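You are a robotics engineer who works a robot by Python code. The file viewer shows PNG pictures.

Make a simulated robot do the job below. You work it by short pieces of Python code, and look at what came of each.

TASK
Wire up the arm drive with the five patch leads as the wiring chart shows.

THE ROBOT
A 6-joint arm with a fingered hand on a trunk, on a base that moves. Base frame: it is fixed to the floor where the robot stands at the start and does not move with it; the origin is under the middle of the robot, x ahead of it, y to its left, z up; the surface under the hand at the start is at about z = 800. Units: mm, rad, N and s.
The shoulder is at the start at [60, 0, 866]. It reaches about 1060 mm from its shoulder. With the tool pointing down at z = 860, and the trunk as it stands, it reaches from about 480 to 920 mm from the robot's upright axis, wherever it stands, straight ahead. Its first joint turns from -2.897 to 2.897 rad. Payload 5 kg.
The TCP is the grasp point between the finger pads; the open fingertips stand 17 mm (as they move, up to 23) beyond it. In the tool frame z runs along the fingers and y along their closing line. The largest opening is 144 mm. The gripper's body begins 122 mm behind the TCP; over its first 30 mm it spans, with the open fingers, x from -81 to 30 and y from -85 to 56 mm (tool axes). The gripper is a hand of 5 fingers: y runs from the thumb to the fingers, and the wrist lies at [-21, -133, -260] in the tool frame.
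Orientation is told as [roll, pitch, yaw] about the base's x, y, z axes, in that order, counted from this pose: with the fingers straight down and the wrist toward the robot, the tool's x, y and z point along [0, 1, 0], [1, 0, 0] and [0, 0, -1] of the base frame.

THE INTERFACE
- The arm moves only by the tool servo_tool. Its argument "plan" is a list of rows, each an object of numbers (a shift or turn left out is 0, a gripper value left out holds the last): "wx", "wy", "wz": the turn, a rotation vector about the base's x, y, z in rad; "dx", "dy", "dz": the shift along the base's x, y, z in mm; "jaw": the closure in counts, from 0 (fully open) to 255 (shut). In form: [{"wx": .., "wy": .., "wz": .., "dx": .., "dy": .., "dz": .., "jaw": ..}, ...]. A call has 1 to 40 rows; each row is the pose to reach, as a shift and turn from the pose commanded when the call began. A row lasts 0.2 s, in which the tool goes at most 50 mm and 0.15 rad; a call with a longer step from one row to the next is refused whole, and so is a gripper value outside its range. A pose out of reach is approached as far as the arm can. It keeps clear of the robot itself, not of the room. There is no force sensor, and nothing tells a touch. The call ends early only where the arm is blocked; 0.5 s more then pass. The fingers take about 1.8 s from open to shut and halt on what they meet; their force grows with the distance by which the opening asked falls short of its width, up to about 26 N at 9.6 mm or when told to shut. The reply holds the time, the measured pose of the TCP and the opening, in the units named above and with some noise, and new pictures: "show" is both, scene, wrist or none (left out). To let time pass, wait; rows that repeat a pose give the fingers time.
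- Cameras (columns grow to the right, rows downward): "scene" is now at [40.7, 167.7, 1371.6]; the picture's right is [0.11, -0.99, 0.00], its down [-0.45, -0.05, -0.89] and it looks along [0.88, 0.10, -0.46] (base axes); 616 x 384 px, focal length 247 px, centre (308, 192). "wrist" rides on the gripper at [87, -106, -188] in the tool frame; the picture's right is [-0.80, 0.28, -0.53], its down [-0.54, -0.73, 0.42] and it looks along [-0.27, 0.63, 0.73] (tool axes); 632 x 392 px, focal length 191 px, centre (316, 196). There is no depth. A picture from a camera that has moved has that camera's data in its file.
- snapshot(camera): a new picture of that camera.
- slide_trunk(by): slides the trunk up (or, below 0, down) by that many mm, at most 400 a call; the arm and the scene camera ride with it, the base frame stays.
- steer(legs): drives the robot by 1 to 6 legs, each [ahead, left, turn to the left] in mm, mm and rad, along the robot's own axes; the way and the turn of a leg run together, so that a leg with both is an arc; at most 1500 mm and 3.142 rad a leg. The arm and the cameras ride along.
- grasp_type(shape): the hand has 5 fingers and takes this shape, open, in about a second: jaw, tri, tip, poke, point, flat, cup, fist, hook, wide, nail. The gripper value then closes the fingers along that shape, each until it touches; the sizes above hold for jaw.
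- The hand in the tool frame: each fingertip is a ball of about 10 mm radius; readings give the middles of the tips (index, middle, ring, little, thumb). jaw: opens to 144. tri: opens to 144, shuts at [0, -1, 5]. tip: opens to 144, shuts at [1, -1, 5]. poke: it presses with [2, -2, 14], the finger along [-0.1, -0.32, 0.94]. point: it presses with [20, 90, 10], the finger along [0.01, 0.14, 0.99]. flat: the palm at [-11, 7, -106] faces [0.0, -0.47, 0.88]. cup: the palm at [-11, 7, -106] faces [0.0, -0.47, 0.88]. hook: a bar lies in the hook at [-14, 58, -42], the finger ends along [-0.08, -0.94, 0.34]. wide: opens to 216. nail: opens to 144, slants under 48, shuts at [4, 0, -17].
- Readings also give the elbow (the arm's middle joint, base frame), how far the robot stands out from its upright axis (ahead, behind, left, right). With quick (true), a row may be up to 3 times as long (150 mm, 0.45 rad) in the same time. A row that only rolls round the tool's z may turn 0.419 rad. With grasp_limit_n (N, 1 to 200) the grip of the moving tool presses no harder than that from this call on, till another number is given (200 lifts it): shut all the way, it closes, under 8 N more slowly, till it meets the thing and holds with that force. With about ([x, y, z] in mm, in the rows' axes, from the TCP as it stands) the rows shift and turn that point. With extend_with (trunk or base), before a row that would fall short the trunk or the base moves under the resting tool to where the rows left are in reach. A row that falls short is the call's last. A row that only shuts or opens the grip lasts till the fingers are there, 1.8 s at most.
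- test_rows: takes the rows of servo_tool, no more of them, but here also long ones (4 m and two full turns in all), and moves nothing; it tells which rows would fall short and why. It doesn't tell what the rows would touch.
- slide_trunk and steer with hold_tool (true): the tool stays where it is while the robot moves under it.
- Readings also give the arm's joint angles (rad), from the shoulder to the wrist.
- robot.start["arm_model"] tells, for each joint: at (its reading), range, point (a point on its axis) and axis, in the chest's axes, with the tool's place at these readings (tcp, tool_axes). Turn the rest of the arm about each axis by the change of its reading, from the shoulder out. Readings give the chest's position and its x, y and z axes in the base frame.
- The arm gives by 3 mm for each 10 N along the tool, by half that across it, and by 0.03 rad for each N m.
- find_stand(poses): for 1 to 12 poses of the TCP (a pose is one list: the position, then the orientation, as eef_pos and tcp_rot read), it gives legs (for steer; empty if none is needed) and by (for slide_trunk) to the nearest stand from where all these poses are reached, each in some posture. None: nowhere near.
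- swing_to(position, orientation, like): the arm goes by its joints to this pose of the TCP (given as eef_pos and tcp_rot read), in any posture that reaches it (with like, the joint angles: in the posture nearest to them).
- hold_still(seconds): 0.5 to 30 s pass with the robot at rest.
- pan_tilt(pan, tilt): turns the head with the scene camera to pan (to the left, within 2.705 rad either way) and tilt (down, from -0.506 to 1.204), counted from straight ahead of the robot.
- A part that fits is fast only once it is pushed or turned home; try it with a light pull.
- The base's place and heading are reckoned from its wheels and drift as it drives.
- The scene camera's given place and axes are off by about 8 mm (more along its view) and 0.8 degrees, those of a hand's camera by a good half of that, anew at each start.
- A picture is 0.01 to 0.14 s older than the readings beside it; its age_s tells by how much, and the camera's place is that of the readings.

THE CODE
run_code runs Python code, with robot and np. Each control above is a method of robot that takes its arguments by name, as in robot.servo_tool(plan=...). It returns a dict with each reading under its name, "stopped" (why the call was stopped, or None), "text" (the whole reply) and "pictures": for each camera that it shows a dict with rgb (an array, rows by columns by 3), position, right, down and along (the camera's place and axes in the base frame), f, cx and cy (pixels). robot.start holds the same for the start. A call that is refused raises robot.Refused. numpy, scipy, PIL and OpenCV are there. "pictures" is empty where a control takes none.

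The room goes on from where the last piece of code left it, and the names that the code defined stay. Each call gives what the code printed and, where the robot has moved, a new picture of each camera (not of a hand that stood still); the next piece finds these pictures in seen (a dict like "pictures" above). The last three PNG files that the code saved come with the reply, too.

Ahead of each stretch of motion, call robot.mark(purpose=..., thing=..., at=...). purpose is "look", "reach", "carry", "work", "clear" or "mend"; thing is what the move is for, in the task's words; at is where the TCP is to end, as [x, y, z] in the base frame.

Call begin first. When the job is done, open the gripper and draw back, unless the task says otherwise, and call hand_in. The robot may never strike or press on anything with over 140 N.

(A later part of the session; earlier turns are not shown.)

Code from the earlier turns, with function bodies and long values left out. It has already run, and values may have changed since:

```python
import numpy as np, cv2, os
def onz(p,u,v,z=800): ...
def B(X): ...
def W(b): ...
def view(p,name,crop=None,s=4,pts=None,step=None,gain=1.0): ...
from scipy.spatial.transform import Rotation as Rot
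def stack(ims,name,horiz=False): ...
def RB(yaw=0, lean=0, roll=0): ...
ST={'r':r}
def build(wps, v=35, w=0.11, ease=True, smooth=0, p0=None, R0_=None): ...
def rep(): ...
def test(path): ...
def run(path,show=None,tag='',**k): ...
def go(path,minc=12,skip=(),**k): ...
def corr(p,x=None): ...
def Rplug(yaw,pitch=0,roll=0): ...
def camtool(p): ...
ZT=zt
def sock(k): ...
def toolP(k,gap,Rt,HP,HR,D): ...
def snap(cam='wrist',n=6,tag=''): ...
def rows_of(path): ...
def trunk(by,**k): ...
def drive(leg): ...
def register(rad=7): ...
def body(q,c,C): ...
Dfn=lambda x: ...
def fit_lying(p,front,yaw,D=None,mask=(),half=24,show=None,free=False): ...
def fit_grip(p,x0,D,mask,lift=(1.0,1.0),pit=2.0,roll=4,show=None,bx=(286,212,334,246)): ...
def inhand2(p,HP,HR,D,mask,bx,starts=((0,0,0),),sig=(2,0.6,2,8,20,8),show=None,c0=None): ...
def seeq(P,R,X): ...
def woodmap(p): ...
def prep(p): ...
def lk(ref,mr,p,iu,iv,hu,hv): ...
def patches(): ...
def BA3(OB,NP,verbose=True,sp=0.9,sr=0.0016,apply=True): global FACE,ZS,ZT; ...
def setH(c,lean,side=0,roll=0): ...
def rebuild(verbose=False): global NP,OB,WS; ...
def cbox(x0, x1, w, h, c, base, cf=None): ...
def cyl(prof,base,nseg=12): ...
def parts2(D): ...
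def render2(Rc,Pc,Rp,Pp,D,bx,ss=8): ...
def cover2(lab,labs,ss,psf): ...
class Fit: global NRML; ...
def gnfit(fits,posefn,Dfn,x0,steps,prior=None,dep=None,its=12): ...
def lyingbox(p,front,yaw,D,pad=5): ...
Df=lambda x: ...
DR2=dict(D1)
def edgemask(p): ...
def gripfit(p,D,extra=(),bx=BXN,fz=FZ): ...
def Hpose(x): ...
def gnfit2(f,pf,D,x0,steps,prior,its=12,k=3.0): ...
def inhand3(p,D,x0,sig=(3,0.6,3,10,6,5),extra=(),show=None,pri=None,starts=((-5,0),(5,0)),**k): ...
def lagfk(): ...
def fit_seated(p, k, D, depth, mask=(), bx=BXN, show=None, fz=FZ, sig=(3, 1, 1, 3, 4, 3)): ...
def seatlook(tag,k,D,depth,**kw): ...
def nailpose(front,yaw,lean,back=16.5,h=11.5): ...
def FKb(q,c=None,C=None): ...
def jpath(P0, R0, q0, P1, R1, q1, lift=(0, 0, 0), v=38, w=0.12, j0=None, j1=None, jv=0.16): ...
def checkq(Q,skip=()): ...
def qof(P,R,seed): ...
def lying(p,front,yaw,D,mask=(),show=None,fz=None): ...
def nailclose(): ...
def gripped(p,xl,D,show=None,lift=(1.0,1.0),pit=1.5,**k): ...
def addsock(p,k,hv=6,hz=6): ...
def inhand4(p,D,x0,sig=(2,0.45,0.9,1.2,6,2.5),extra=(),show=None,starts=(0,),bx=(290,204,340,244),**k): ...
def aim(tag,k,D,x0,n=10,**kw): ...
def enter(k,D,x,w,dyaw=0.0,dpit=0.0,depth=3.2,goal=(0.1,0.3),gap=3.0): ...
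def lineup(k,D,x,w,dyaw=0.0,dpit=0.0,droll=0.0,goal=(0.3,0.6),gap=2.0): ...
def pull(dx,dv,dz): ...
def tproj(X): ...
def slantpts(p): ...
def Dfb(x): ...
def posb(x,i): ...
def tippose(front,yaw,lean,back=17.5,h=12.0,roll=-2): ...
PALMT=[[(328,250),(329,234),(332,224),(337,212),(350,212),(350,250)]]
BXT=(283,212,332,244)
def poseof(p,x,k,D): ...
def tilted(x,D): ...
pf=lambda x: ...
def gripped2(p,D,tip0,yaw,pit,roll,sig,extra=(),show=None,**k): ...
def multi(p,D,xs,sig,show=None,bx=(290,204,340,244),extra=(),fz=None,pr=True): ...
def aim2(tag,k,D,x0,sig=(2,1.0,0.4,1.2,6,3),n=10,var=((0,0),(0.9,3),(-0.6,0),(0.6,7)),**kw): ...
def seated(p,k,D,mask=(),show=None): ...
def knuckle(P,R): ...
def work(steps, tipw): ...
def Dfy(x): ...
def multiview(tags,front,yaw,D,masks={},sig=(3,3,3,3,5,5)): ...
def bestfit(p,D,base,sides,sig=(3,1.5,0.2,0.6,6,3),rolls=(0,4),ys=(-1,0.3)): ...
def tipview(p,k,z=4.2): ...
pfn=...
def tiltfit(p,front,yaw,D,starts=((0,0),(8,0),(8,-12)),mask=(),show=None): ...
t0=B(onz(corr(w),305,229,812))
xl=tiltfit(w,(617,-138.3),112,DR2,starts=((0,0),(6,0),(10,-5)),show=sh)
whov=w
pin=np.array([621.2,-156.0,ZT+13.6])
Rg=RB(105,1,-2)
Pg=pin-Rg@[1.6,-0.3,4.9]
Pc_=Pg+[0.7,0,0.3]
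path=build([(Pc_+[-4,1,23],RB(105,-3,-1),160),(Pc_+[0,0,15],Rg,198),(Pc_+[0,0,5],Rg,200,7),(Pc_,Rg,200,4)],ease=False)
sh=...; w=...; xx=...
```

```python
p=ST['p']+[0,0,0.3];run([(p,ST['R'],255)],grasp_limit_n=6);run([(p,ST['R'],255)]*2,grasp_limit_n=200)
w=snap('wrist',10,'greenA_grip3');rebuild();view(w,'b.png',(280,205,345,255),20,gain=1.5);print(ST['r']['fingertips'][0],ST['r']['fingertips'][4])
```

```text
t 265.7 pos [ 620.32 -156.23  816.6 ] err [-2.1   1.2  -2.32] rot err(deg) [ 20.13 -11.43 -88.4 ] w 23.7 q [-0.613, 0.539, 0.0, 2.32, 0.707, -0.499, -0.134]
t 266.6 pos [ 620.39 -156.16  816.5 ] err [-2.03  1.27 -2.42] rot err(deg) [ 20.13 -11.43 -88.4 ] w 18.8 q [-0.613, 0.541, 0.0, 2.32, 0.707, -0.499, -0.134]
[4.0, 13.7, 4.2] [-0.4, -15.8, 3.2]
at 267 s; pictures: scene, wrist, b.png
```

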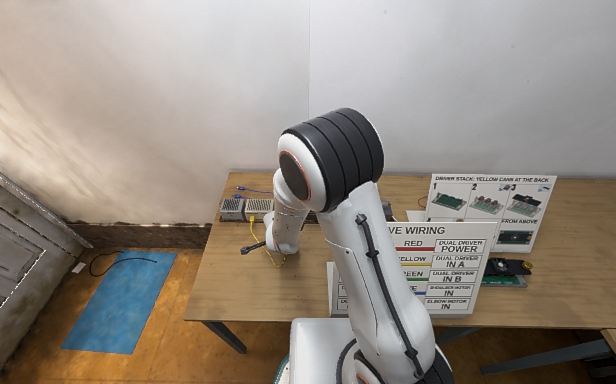

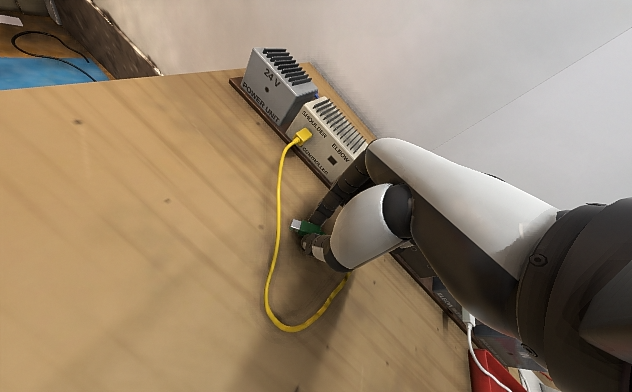

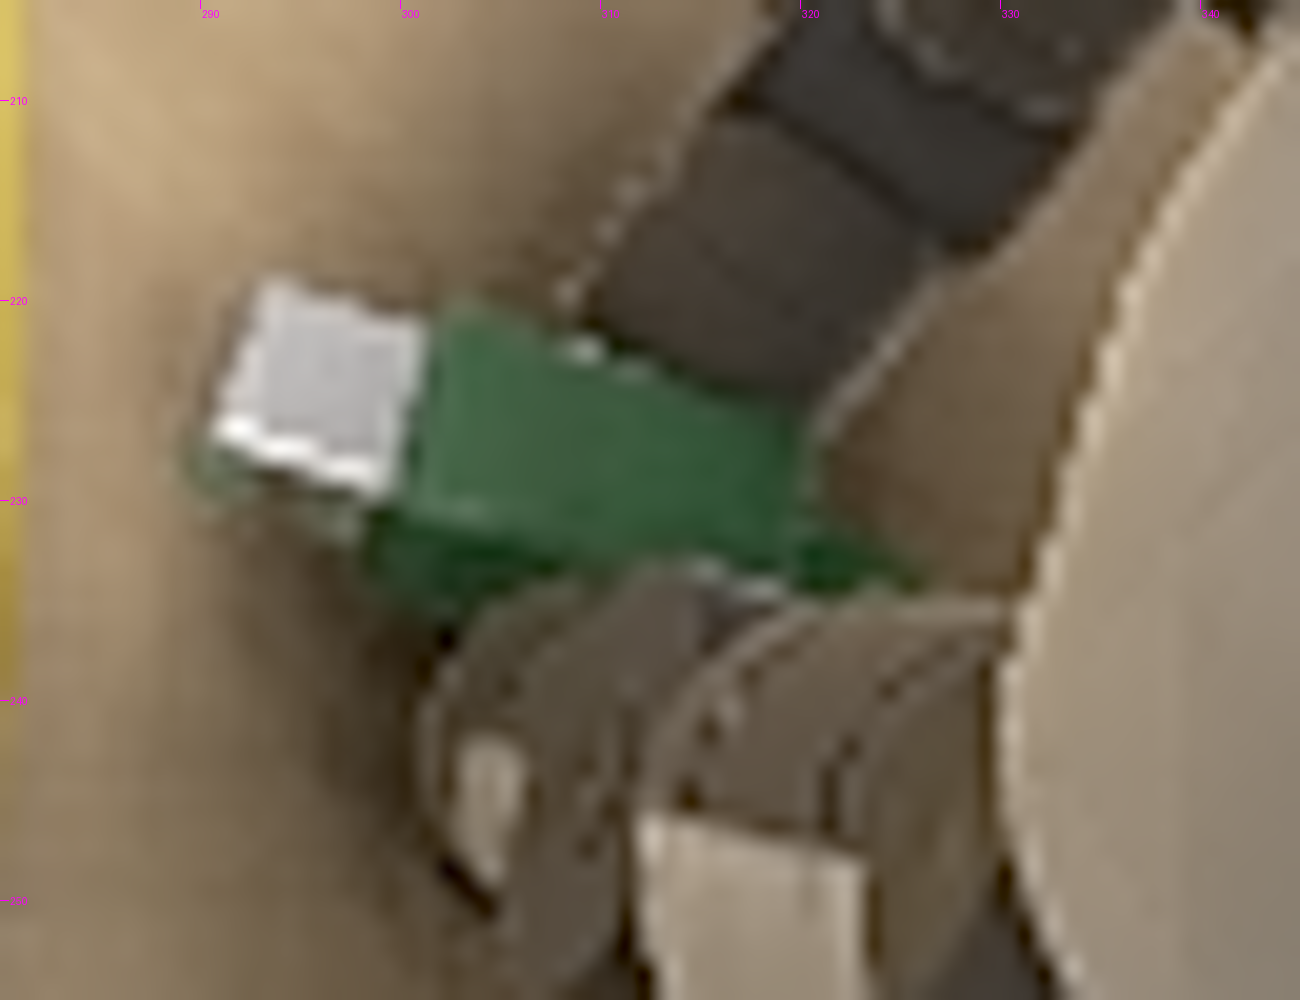

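```python
THT=[[(299,250),(300.5,238.5),(304,235),(309,232.8),(314,232),(317,233.5),(322,234),(331,234),(331,250)]];PALM=PALMT+THT
FZT=[[(306.5,212),(307,220),(312,222.5),(319,225.5),(322,226),(330,218),(330,205),(312,205)]]
t0=xx[:3]+Rplug(*xx[3:])[:,0]*DR2['nl'];sh=[];res=[]
for pit,yw,rl in((21,108,0),(17,110,3),(24,106,-2)):
    res.append(gripped2(w,DR2,np.r_[t0[:2]+[-0.7,0],ZT+3.8],yw,pit,rl,[2,2,0.3,4,5,4],show=sh,bx=BXT,fz=FZT))
stack(sh,'a.png')
```

```text
tip [ 612.43 -129.3   803.63] pitch,yaw,roll [ 17.96 110.53   2.67] in hand [  5.81   0.25   5.86 -17.15  -5.85   2.96] tip in tool [29.92 -2.34 13.3 ] rob 0.87 [4.0, 13.7, 4.2] [-0.4, -15.8, 3.2]
tip [ 612.44 -129.3   803.62] pitch,yaw,roll [ 17.12 111.02   2.87] in hand [  5.72   0.46   6.23 -16.3   -6.32   3.09] tip in tool [29.92 -2.33 13.31] rob 0.87 [4.0, 13.7, 4.2] [-0.4, -15.8, 3.2]
tip [ 612.44 -129.31  803.64] pitch,yaw,roll [ 18.32 110.27   2.48] in hand [  5.84   0.14   5.69 -17.52  -5.61   2.82] tip in tool [29.92 -2.33 13.29] rob 0.87 [4.0, 13.7, 4.2] [-0.4, -15.8, 3.2]
at 267 s; pictures: a.png
```

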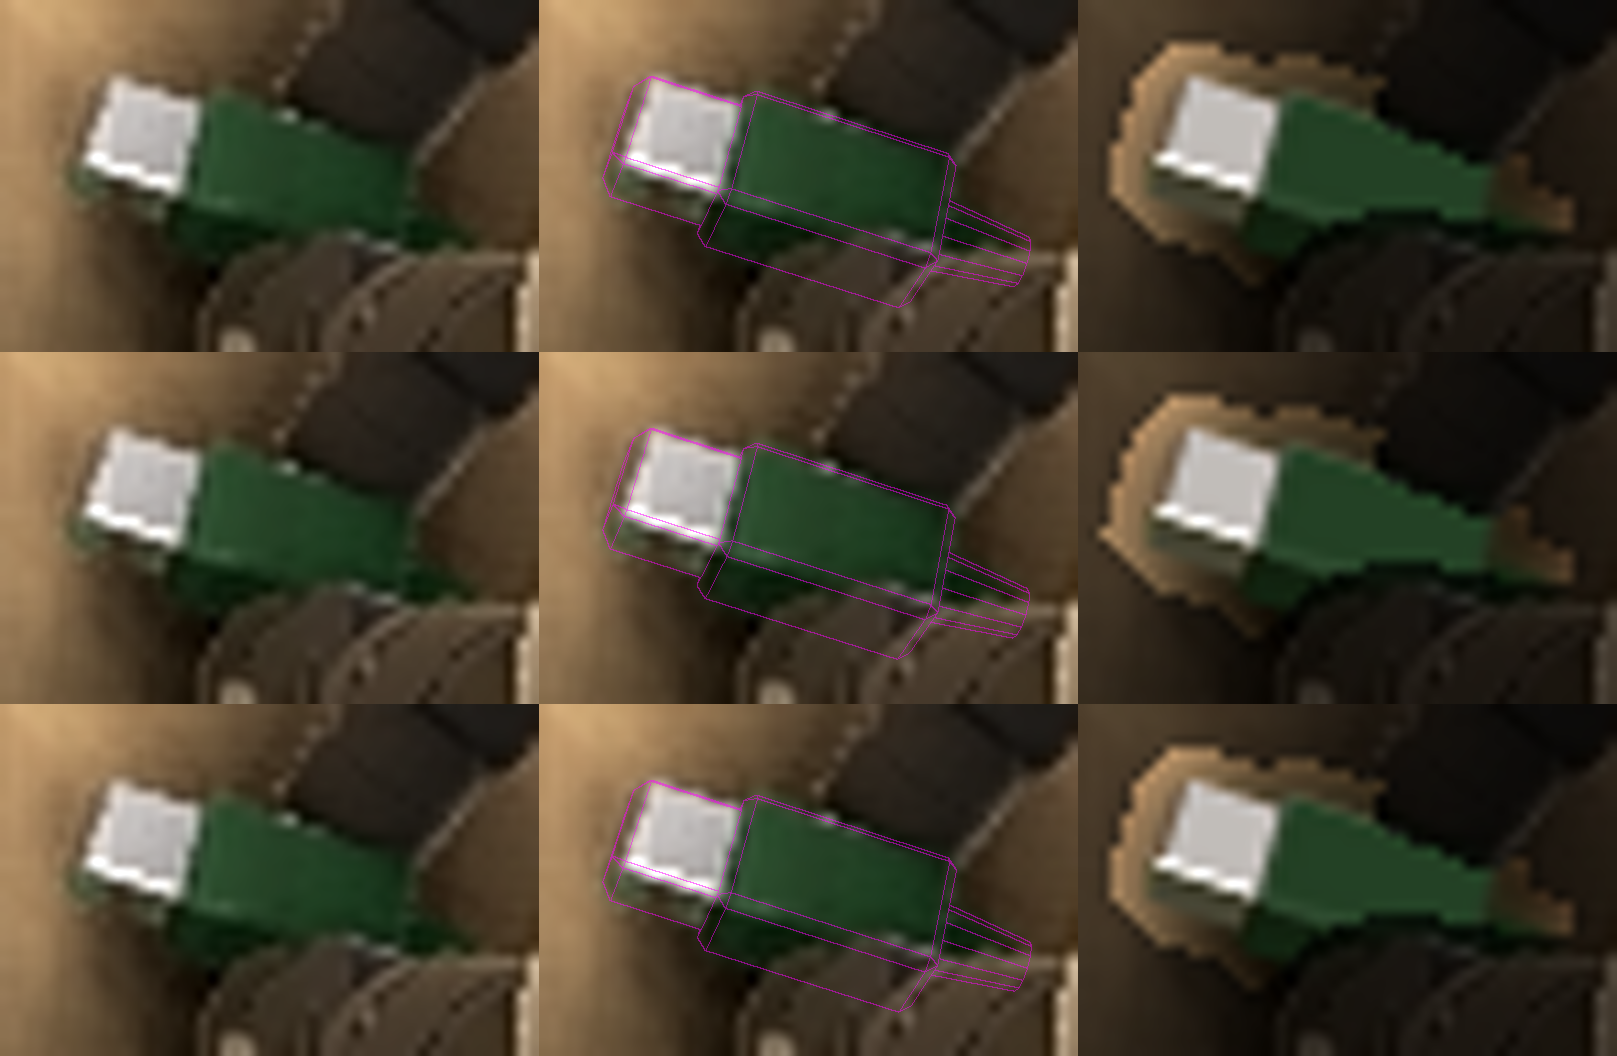

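```python
xh=np.array([5.85,0.1,5.6,-17.8,-5.6,2.5]);HP,HR=Hpose(xh);HOLE=np.array([0,0.3,1.0])
Rt=Rplug(-2,-1,0.5)@HR.T;Pt=toolP('cE',6,Rt,HP,HR,DR2)+HOLE-[0.2,0.9,-1.1]
robot.mark(purpose='carry',thing='green lead, first plug',at=W(Pt).tolist())
up=[(ST['p']+[0,0,z],ST['R'],255) for z in(3,9,18)]
qa=qof(up[-1][0],ST['R'],ST['r']['joint angles']);P1=Pt+[-12,-2,6];qb=qof(P1,Rt,[-0.84,1.07,0,1.2,-1.06,1.58,2.33])
rows,Q=jpath(up[-1][0],ST['R'],qa,P1,Rt,qb,lift=(-22,12,18));checkq(Q);rows=up+rows+build([(Pt,Rt,255,5)],p0=P1,R0_=Rt,ease=False);t=test(rows)
KT=dict(bx=BXT,fz=FZT)
if t.startswith('every'):
    run(rows);w,x=aim2('greenA_near9','cE',DR2,xh,sig=(2,1,0.3,1.2,6,3),**KT)
```

```text
22 rows; out of range False {'dev': (18, 'hand', 8), 'chart': (63, 'wrist', 3)}
t 272.7 pos [ 680.82 -109.1   845.2 ] err [ 0.36 -0.89 -1.5 ] rot err(deg) [ 12.67 -18.08 -88.57] w 17.2 q [-0.853, 0.937, 0.0, 1.445, -1.079, 1.546, 2.564]
rot [-0.22 -0.32 -0.13] obs 62 w 17.2 [1.8, 14.3, 3.8] [1.6, -16.9, 2.8]
[  6.55   0.05   5.64 -19.21  -3.96   4.71] rob 1.126 tip [30.45 -1.7  13.96]
[  6.45  -0.05   5.71 -19.15  -3.16   5.22] rob 1.100 tip [30.38 -1.45 14.01]
[  6.61   0.02   5.62 -19.23  -3.45   4.17] rob 1.098 tip [30.52 -1.5  13.96]
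[  6.46  -0.14   5.7  -19.07  -3.07   6.12] rob 1.088 tip [30.4  -1.5  13.98]
tip-sock [-5.26 -1.45  0.86] yaw -4.7 up 0.2 roll 4.0 TCP-sock [-38.45   1.68   4.04] lag [ 0.38  0.16 -1.01]
at 273 s; pictures: scene, wrist, a.png
```

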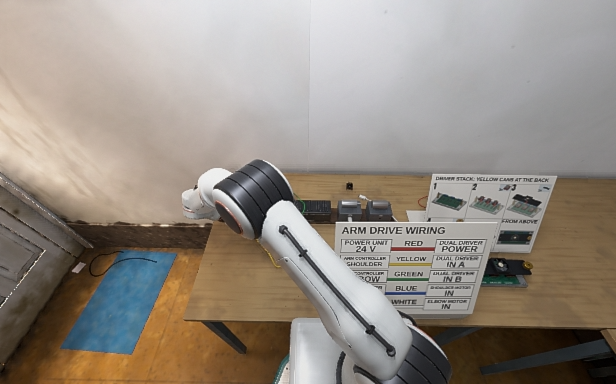

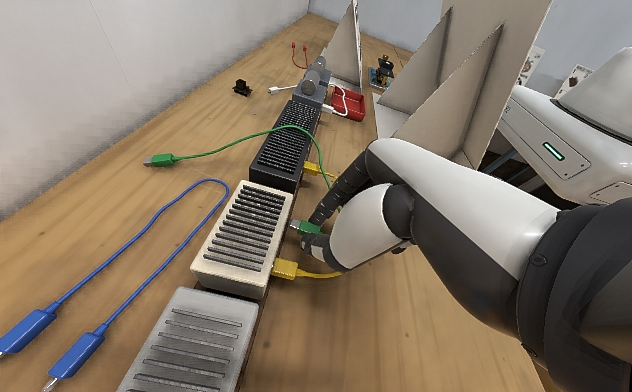

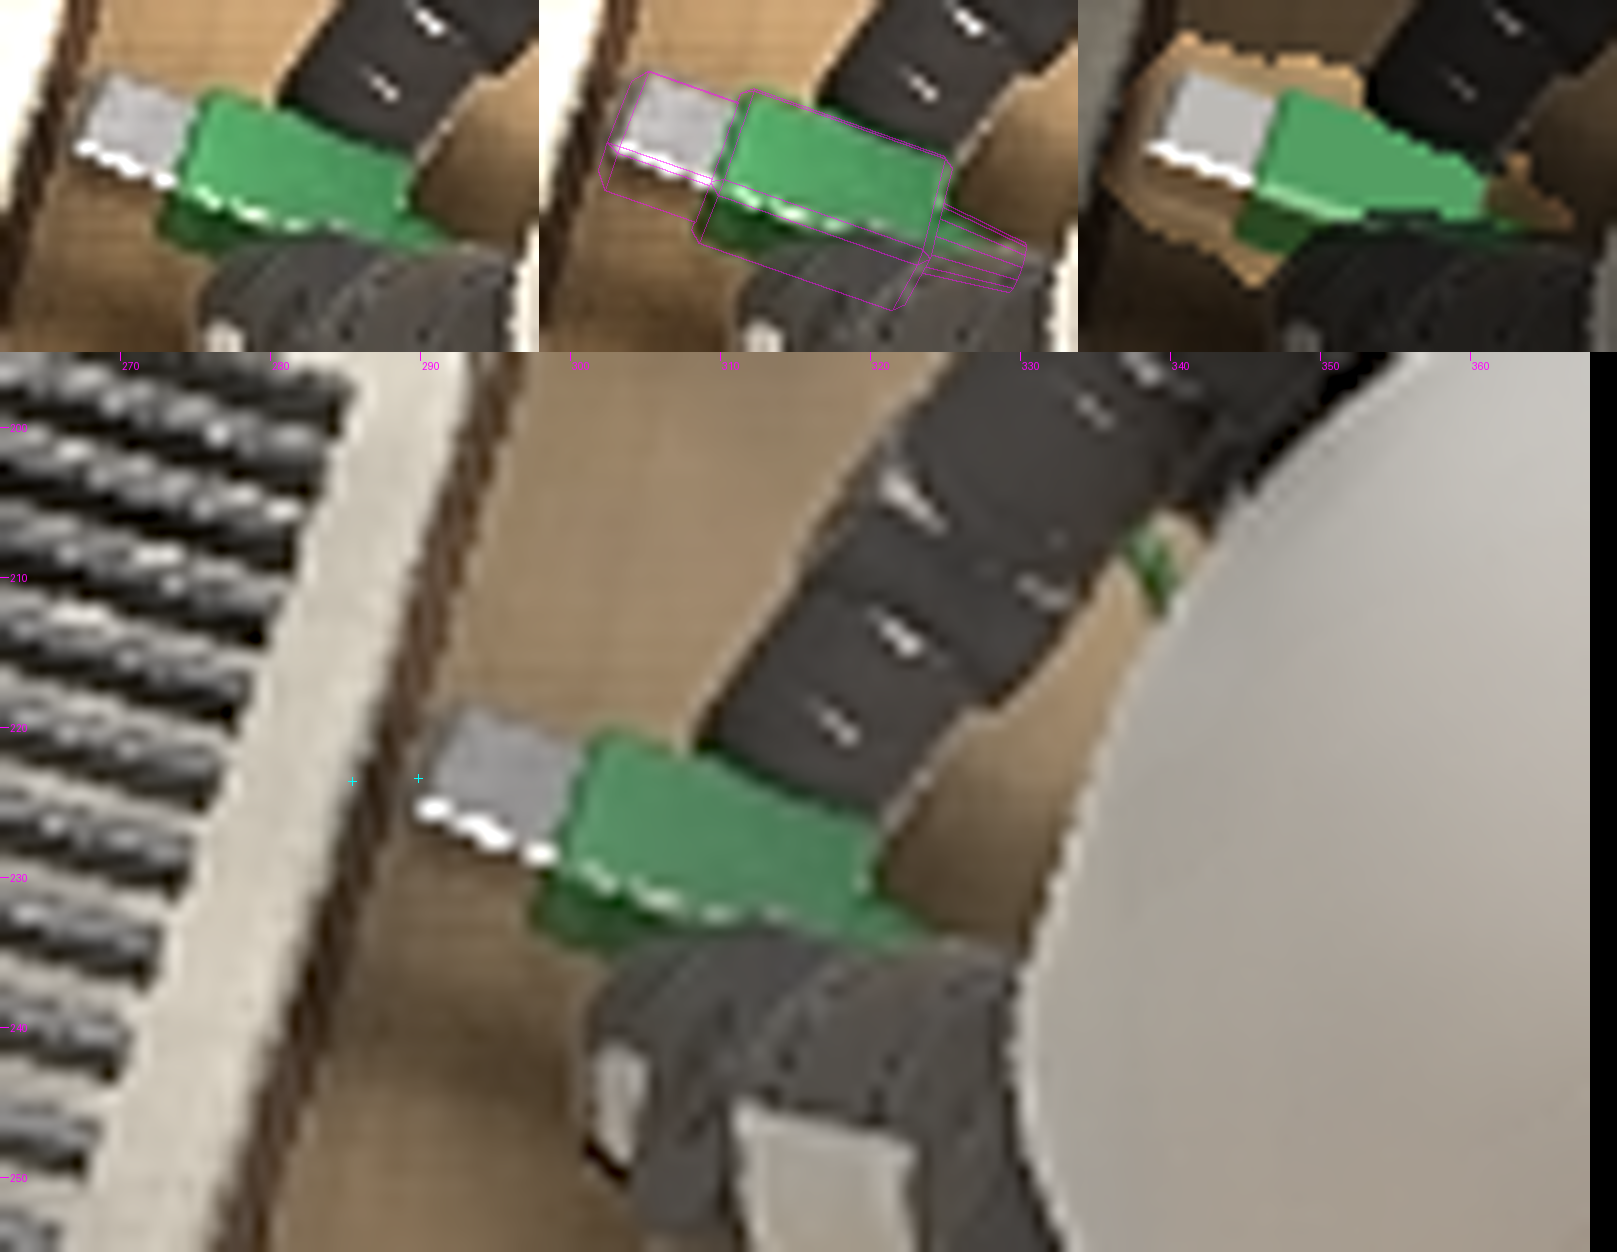

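```python
robot.mark(purpose='work',thing='green lead into ARM CONTROLLER ELBOW',at=W(sock('cE')+[-20,0,4]).tolist())
xh=np.array([6.5,-0.15,5.55,-18.7,-3.4,5.0]);print(poseof(w,xh,'cE',DR2))
lineup('cE',DR2,xh,w,dyaw=2.2,dpit=1.0,droll=-2.0,goal=(0.0,1.1),gap=1.5)
w,x=aim2('greenA_near10','cE',DR2,xh,sig=(2,1,0.2,0.6,6,3),var=((0,0),(0.5,2)),**KT)
```

```text
tip-sock [-5.26 -1.29  1.18] yaw -4.4 up 0.5 roll 2.9 TCP-sock [-38.45   1.68   4.04] lag [ 0.38  0.16 -1.01]
t 273.5 pos [ 682.94 -108.96  846.4 ] err [-1.14 -0.84  0.42] rot err(deg) [ 14.97 -20.61 -87.59] w 17.2 q [-0.866, 0.949, 0.0, 1.442, -1.126, 1.557, 2.555]
rot [-0.06 -0.08  0.14] obs 56 w 17.2 [1.8, 14.3, 3.8] [1.6, -16.9, 2.8]
[  6.55  -0.57   5.53 -18.87  -2.67   7.49] rob 1.305 tip [30.53 -1.75 13.73]
[  6.49  -0.58   5.57 -18.93  -2.23   7.71] rob 1.299 tip [30.47 -1.57 13.79]
tip-sock [-1.72  0.61  1.18] yaw -3.0 up 1.2 roll 3.8 TCP-sock [-35.07   2.32   3.66] lag [ 0.15  0.69 -0.65]
at 274 s; pictures: scene, wrist, a.png
```

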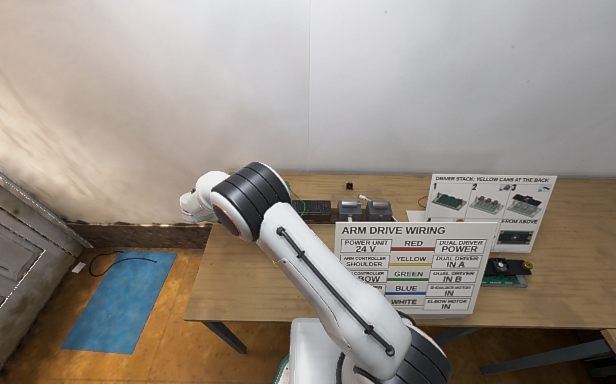

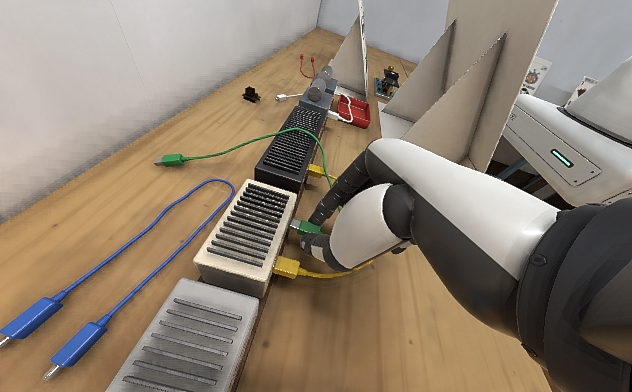

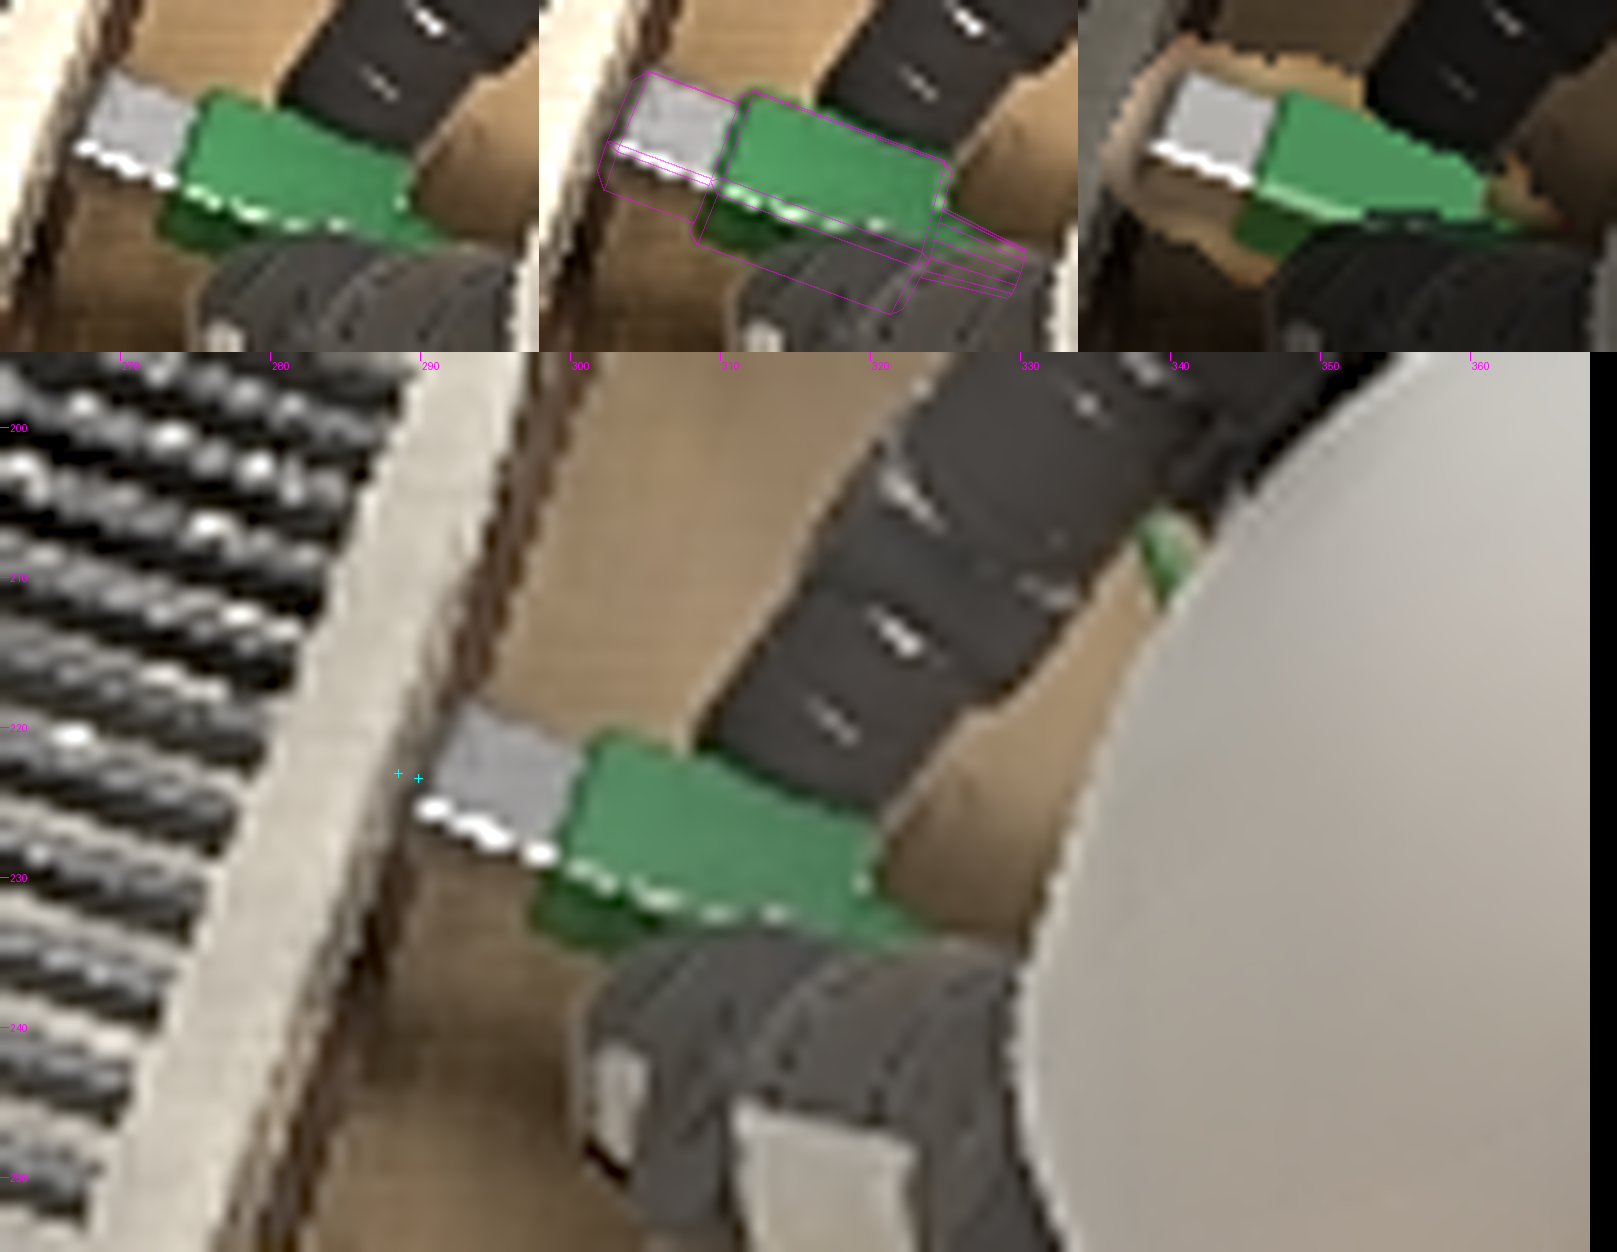

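```python
w,x=aim2('g20','cE',DR2,x,**KT)
```

```text
rot [-0.06 -0.08  0.14] obs 57 w 17.2 [1.8, 14.3, 3.8] [1.6, -16.9, 2.8]
[  6.52  -0.76   5.48 -19.21  -2.22   8.29] rob 1.296 tip [30.46 -1.75 13.82]
[  6.44  -0.75   5.61 -19.22  -1.74   8.74] rob 1.314 tip [30.38 -1.52 13.96]
[  6.55  -0.83   5.46 -19.03  -2.27   8.54] rob 1.326 tip [30.52 -1.83 13.72]
[  6.48  -0.84   5.55 -19.07  -1.95   9.66] rob 1.318 tip [30.44 -1.71 13.84]
tip-sock [-1.69  0.77  1.12] yaw -3.1 up 0.9 roll 4.4 TCP-sock [-35.05   2.31   3.64] lag [ 0.18  0.68 -0.65]
at 274 s; pictures: a.png
```

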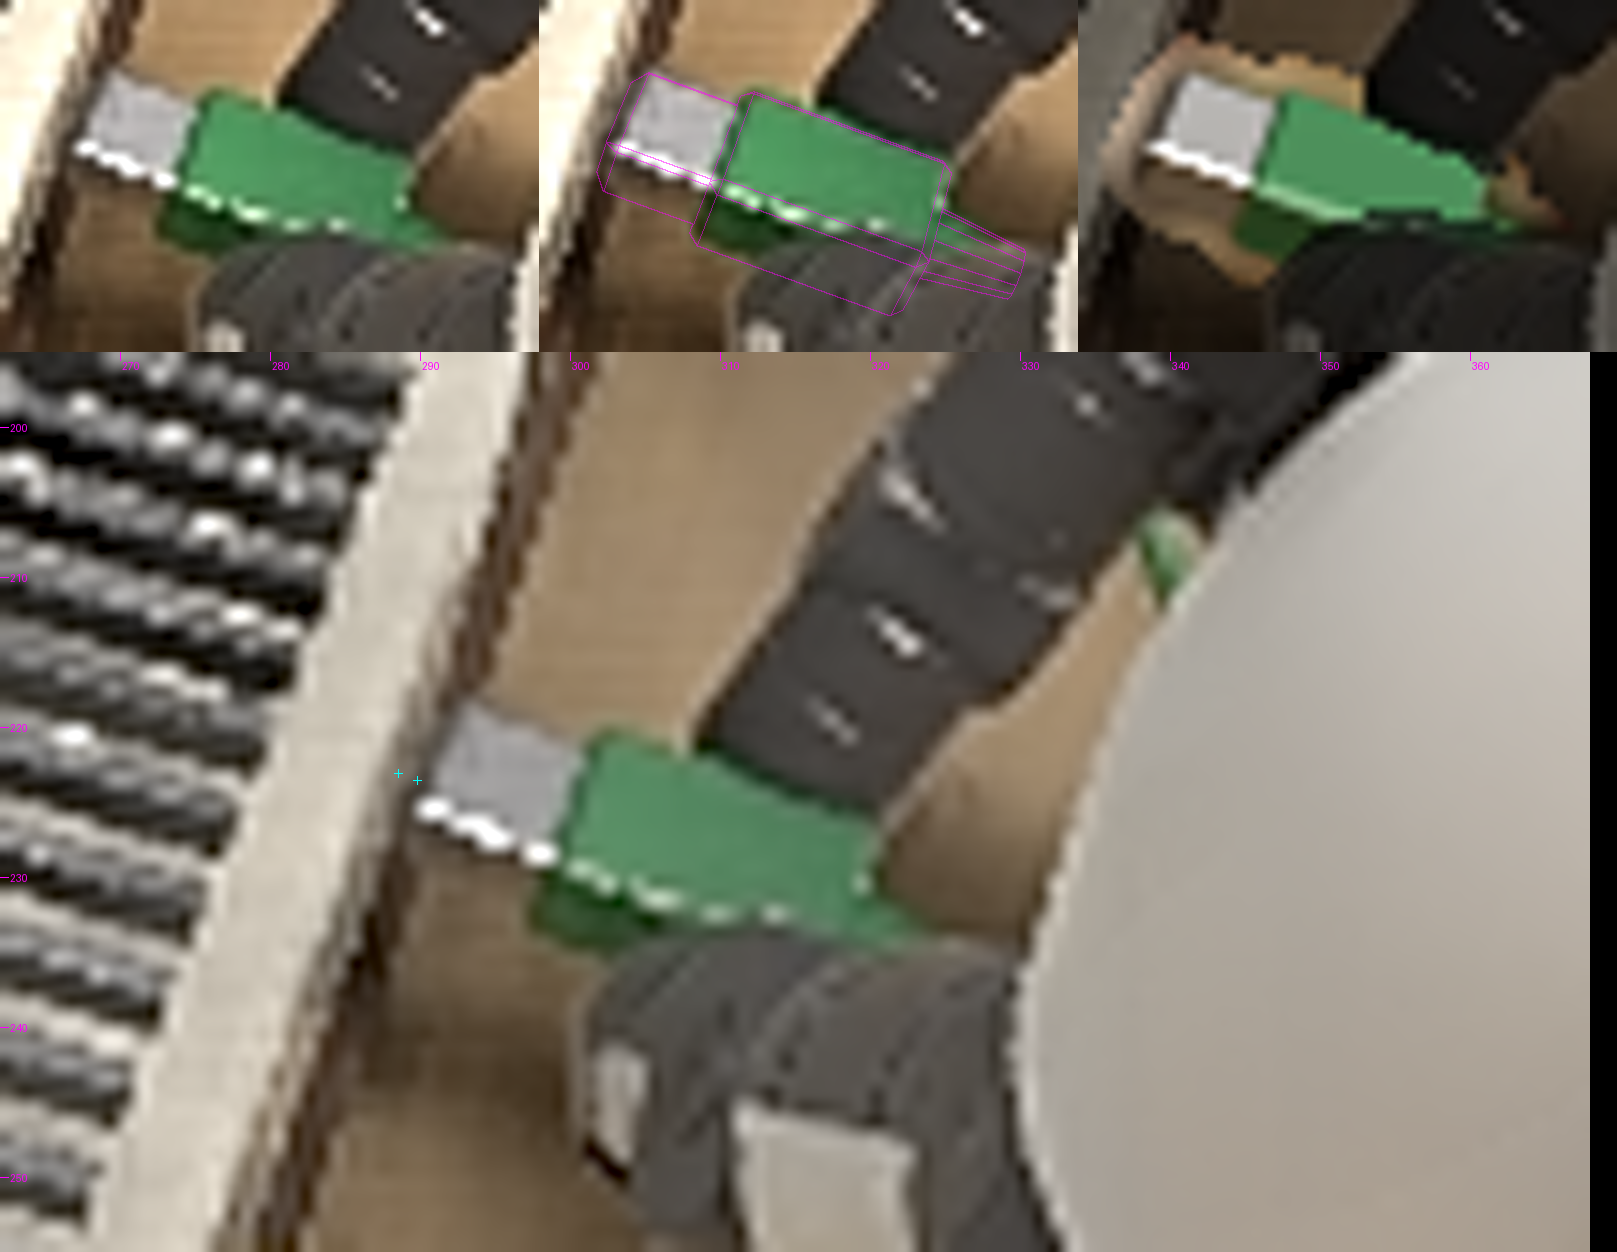

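```python
robot.mark(purpose='work',thing='green lead plug into ARM CONTROLLER ELBOW',at=W(ST['p']+[14,0,0]).tolist())
work([(0.6,-0.3,0.0,1.0,0,-1.2),(1.4,-0.4,0.0,1.8,0,-2),(2.4,-0.4,0.1,2,0,-2),(3.4,-0.4,0.1,2,0,-2),(4.5,-0.4,0.2,2,0,-2),(5.6,-0.4,0.2,2,0,-2)],sock('cE')+HOLE)
w,x=aim2('g21','cE',DR2,x,**KT)
```

```text
t 274.9 pos [ 686.4  -109.17  846.4 ] err [-3.23  0.48  0.25] rot err(deg) [ 15.65 -23.39 -86.8 ] w 17.1 q [-0.871, 0.967, 0.0, 1.426, -1.168, 1.583, 2.531]
rot [-0.23 -0.27 -0.14] obs 60 w 17.1 [1.8, 14.3, 3.8] [0.3, -17.1, 3.1]
[  5.77  -0.74   5.64 -20.95  -4.01   9.69] rob 1.560 tip [29.4  -2.51 14.69]
[  5.75  -0.34   5.7  -21.19  -4.86   9.09] rob 1.549 tip [29.32 -2.48 14.84]
[  5.78  -0.88   5.6  -20.87  -3.84  10.08] rob 1.557 tip [29.43 -2.58 14.62]
[  5.76  -0.36   5.6  -20.94  -5.53  10.7 ] rob 1.569 tip [29.34 -2.81 14.63]
tip-sock [1.85 0.86 0.14] yaw 1.1 up -1.1 roll 3.2 TCP-sock [-30.89   0.86   3.97] lag [-1.22  0.77 -0.54]
at 275 s; pictures: scene, wrist, a.png
```

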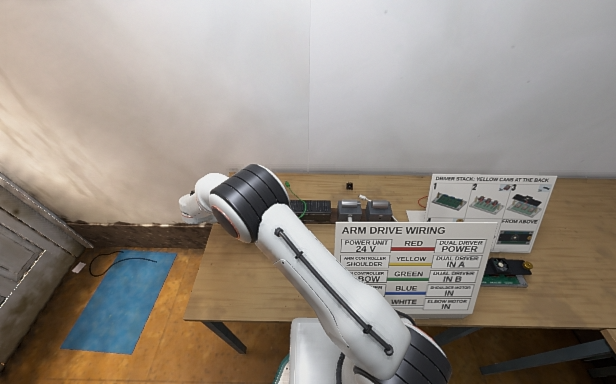

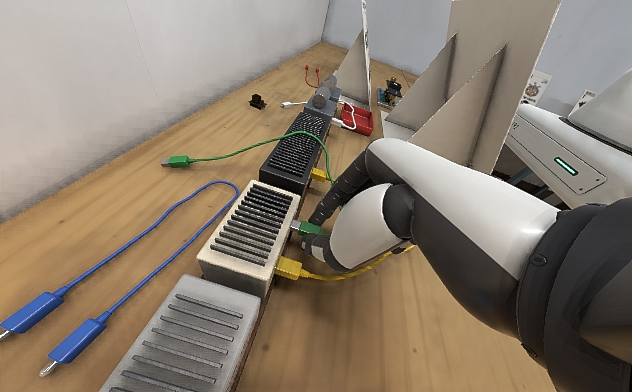

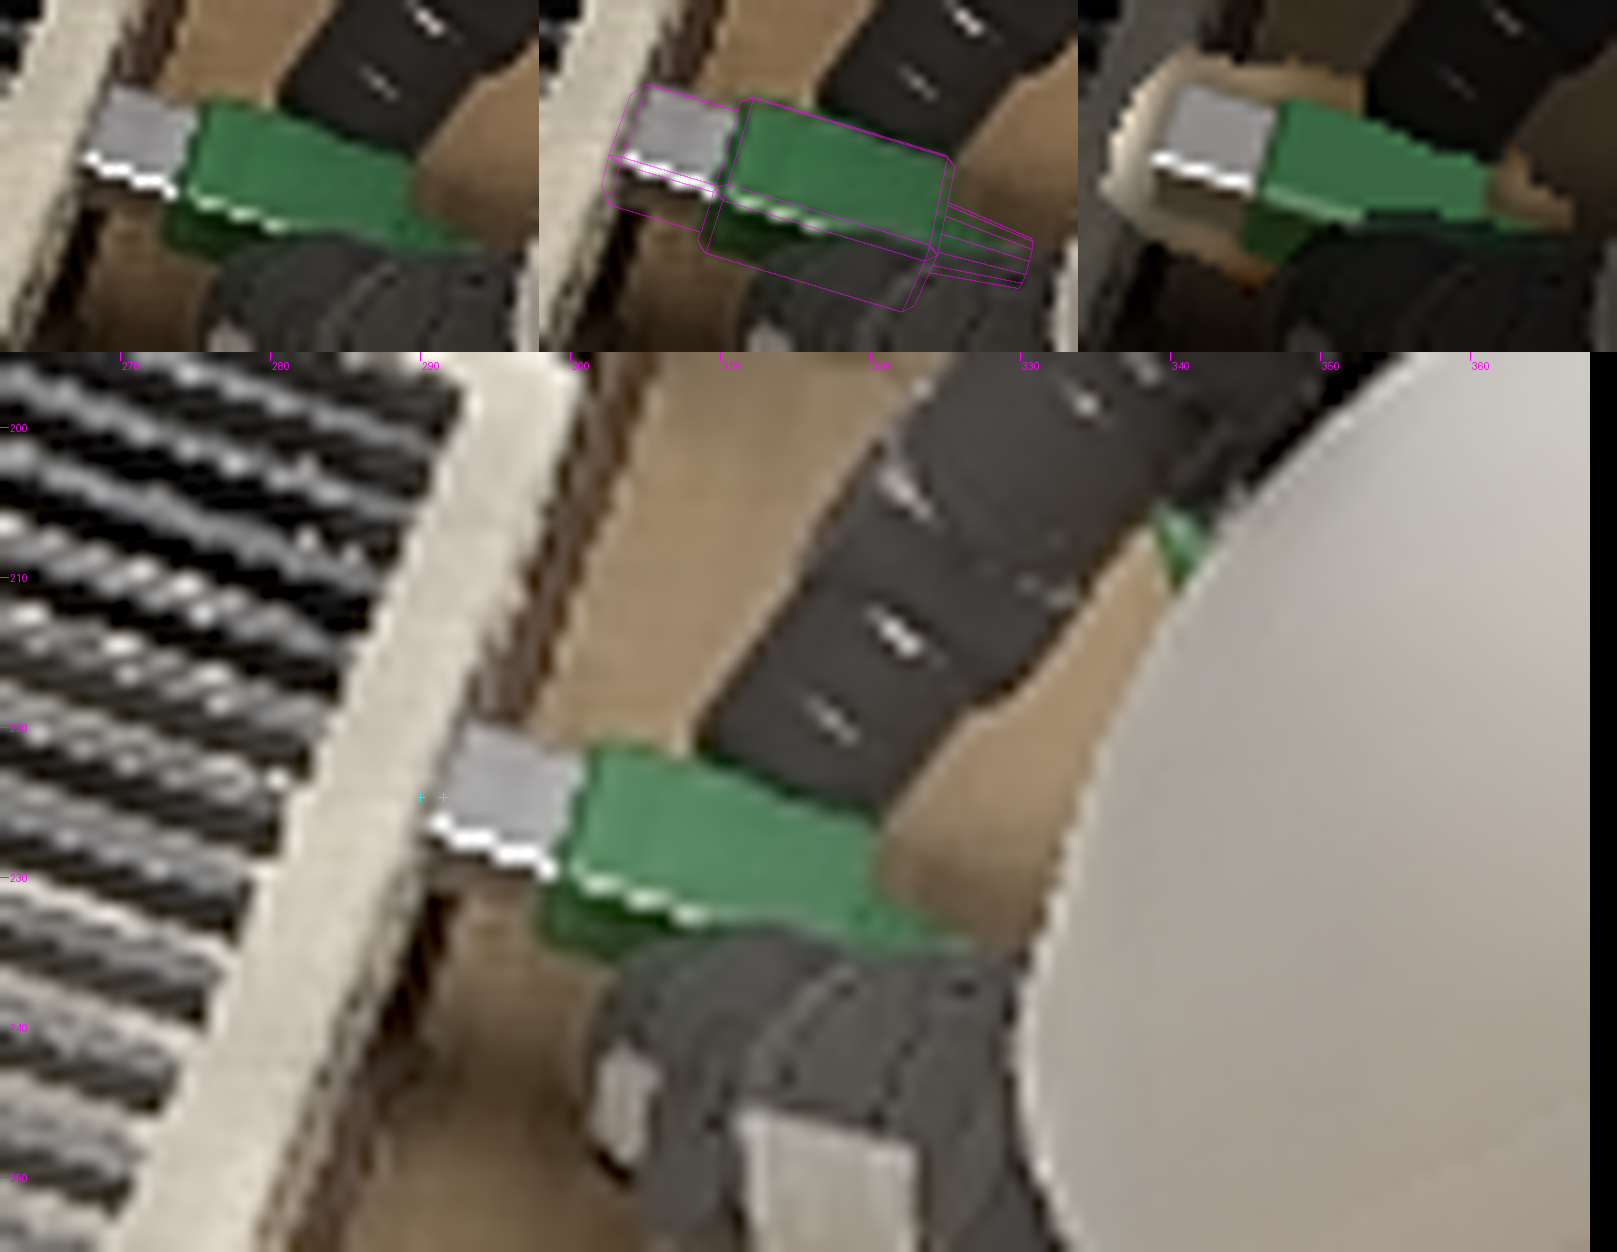

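```python
RBASE0=np.array([[0,1,0],[1,0,0],[0,0,-1.]]).T
def Rof(rpy): return Rot.from_euler('xyz',rpy).as_matrix()@RBASE0
def rpyof(R): return Rot.from_matrix(R@RBASE0.T).as_euler('xyz')
R0=RBASE0.copy()
rep()
work([(0,-0.8,0.4,0,-1,-2),(0,-1.3,1.0,0,-2,-4),(0.2,-1.0,1.4,0,-2.5,-3),(0.3,-0.6,1.3,0,-2.5,-1)],sock('cE')+HOLE)
w,x=aim2('g22','cE',DR2,x,**KT)
```

```text
t 274.9 pos [ 686.4  -109.17  846.4 ] err [-3.23  0.48  0.25] rot err(deg) [-0.25 -0.31  0.09] w 17.1 q [-0.871, 0.967, 0.0, 1.426, -1.168, 1.583, 2.531]
t 276.1 pos [ 686.97 -110.3   844.8 ] err [-2.86 -0.08 -1.29] rot err(deg) [-0.27 -0.31 -0.11] w 16.9 q [-0.887, 0.977, 0.0, 1.435, -1.204, 1.59, 2.583]
rot [-0.3  -0.28 -0.12] obs 51 w 16.9 [1.8, 14.3, 3.8] [0.1, -16.6, 2.3]
[  5.53   0.02   5.81 -23.22  -6.28   7.28] rob 1.429 tip [28.7  -2.75 15.76]
[  5.53   0.26   5.83 -23.23  -6.86   8.32] rob 1.455 tip [28.67 -2.77 15.76]
[  5.5    0.     5.79 -23.47  -6.07   7.31] rob 1.417 tip [28.64 -2.68 15.84]
[  5.53   0.     5.83 -22.88  -6.46   8.48] rob 1.438 tip [28.76 -2.85 15.63]
tip-sock [ 1.8   0.83 -0.4 ] yaw 2.1 up -1.0 roll 0.5 TCP-sock [-30.84   0.79   3.19] lag [-1.38  1.28 -1.29]
at 276 s; pictures: scene, wrist, a.png
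```

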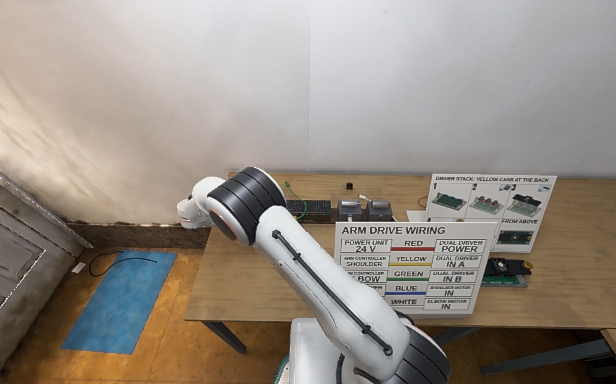

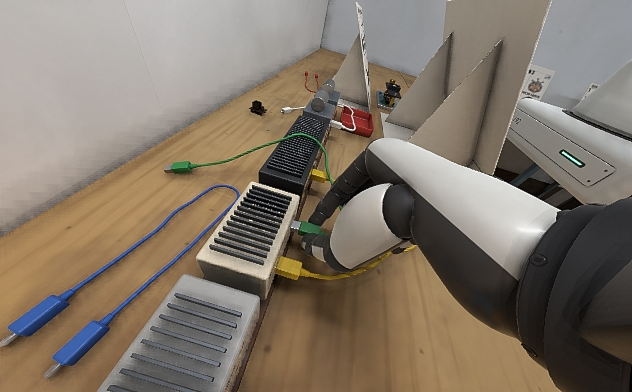

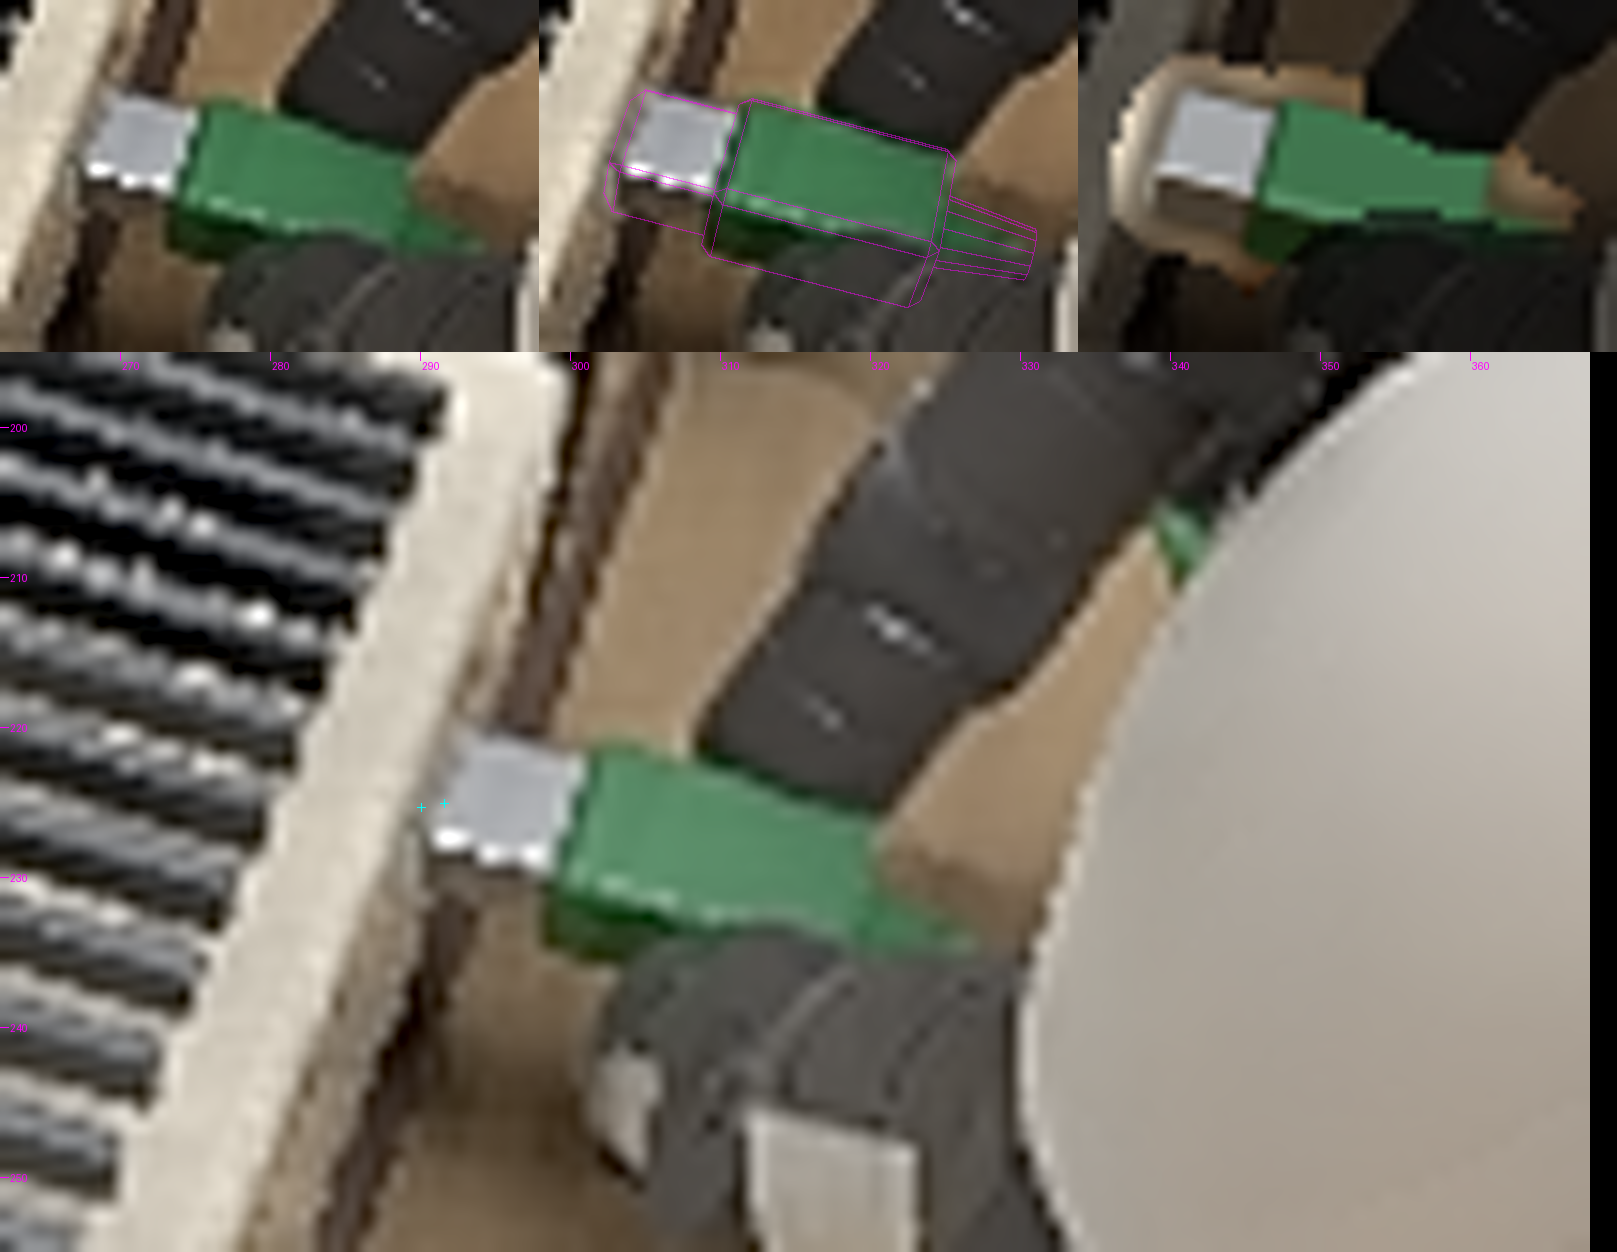

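```python
print(DR2)
work([(0.3,0.6,-0.3,0,0.5,2),(0.6,1.2,-0.6,0,1,4),(0.9,1.6,-0.8,0,1,6),(1.2,1.8,-0.8,0,1,7.5)],sock('cE')+[1.8,0.6,0.5])
w,x=aim2('g23','cE',DR2,x,**KT)
```

```text
{'L': 26.0196, 'W': 15.304, 'H': 12.8709, 'c': 1.2369, 'nl': 12.3691, 'nw': 11.9689, 'nh': 8.8071, 'nc': 0.4849, 'nf': 1.4501, 'bl': 11.0, 'b0': 4.1502, 'b1': 2.9}
t 277.3 pos [ 690.72 -108.67  845.1 ] err [-0.36  0.18 -0.76] rot err(deg) [-0.35 -0.24  0.16] w 16.6 q [-0.848, 0.894, 0.0, 1.529, -1.098, 1.408, 2.639]
rot [-0.27 -0.18  0.06] obs 63 w 16.6 [1.8, 14.3, 3.8] [0.5, -17.3, 3.5]
[  5.74  -0.21   6.02 -24.83  -1.63   6.38] rob 1.733 tip [28.76 -0.93 16.66]
[  5.7   -0.12   6.13 -24.51  -1.5    6.43] rob 1.694 tip [28.78 -0.78 16.65]
[  5.73  -0.37   5.96 -24.83  -3.24   7.33] rob 1.771 tip [28.72 -1.81 16.6 ]
[  5.68  -0.25   6.05 -24.49  -2.31   8.31] rob 1.736 tip [28.75 -1.27 16.55]
tip-sock [ 5.2   0.39 -1.1 ] yaw -2.0 up -2.9 roll 7.0 TCP-sock [-27.67   1.59   3.78] lag [ 0.53  0.7  -0.48]
at 277 s; pictures: scene, wrist, a.png
```

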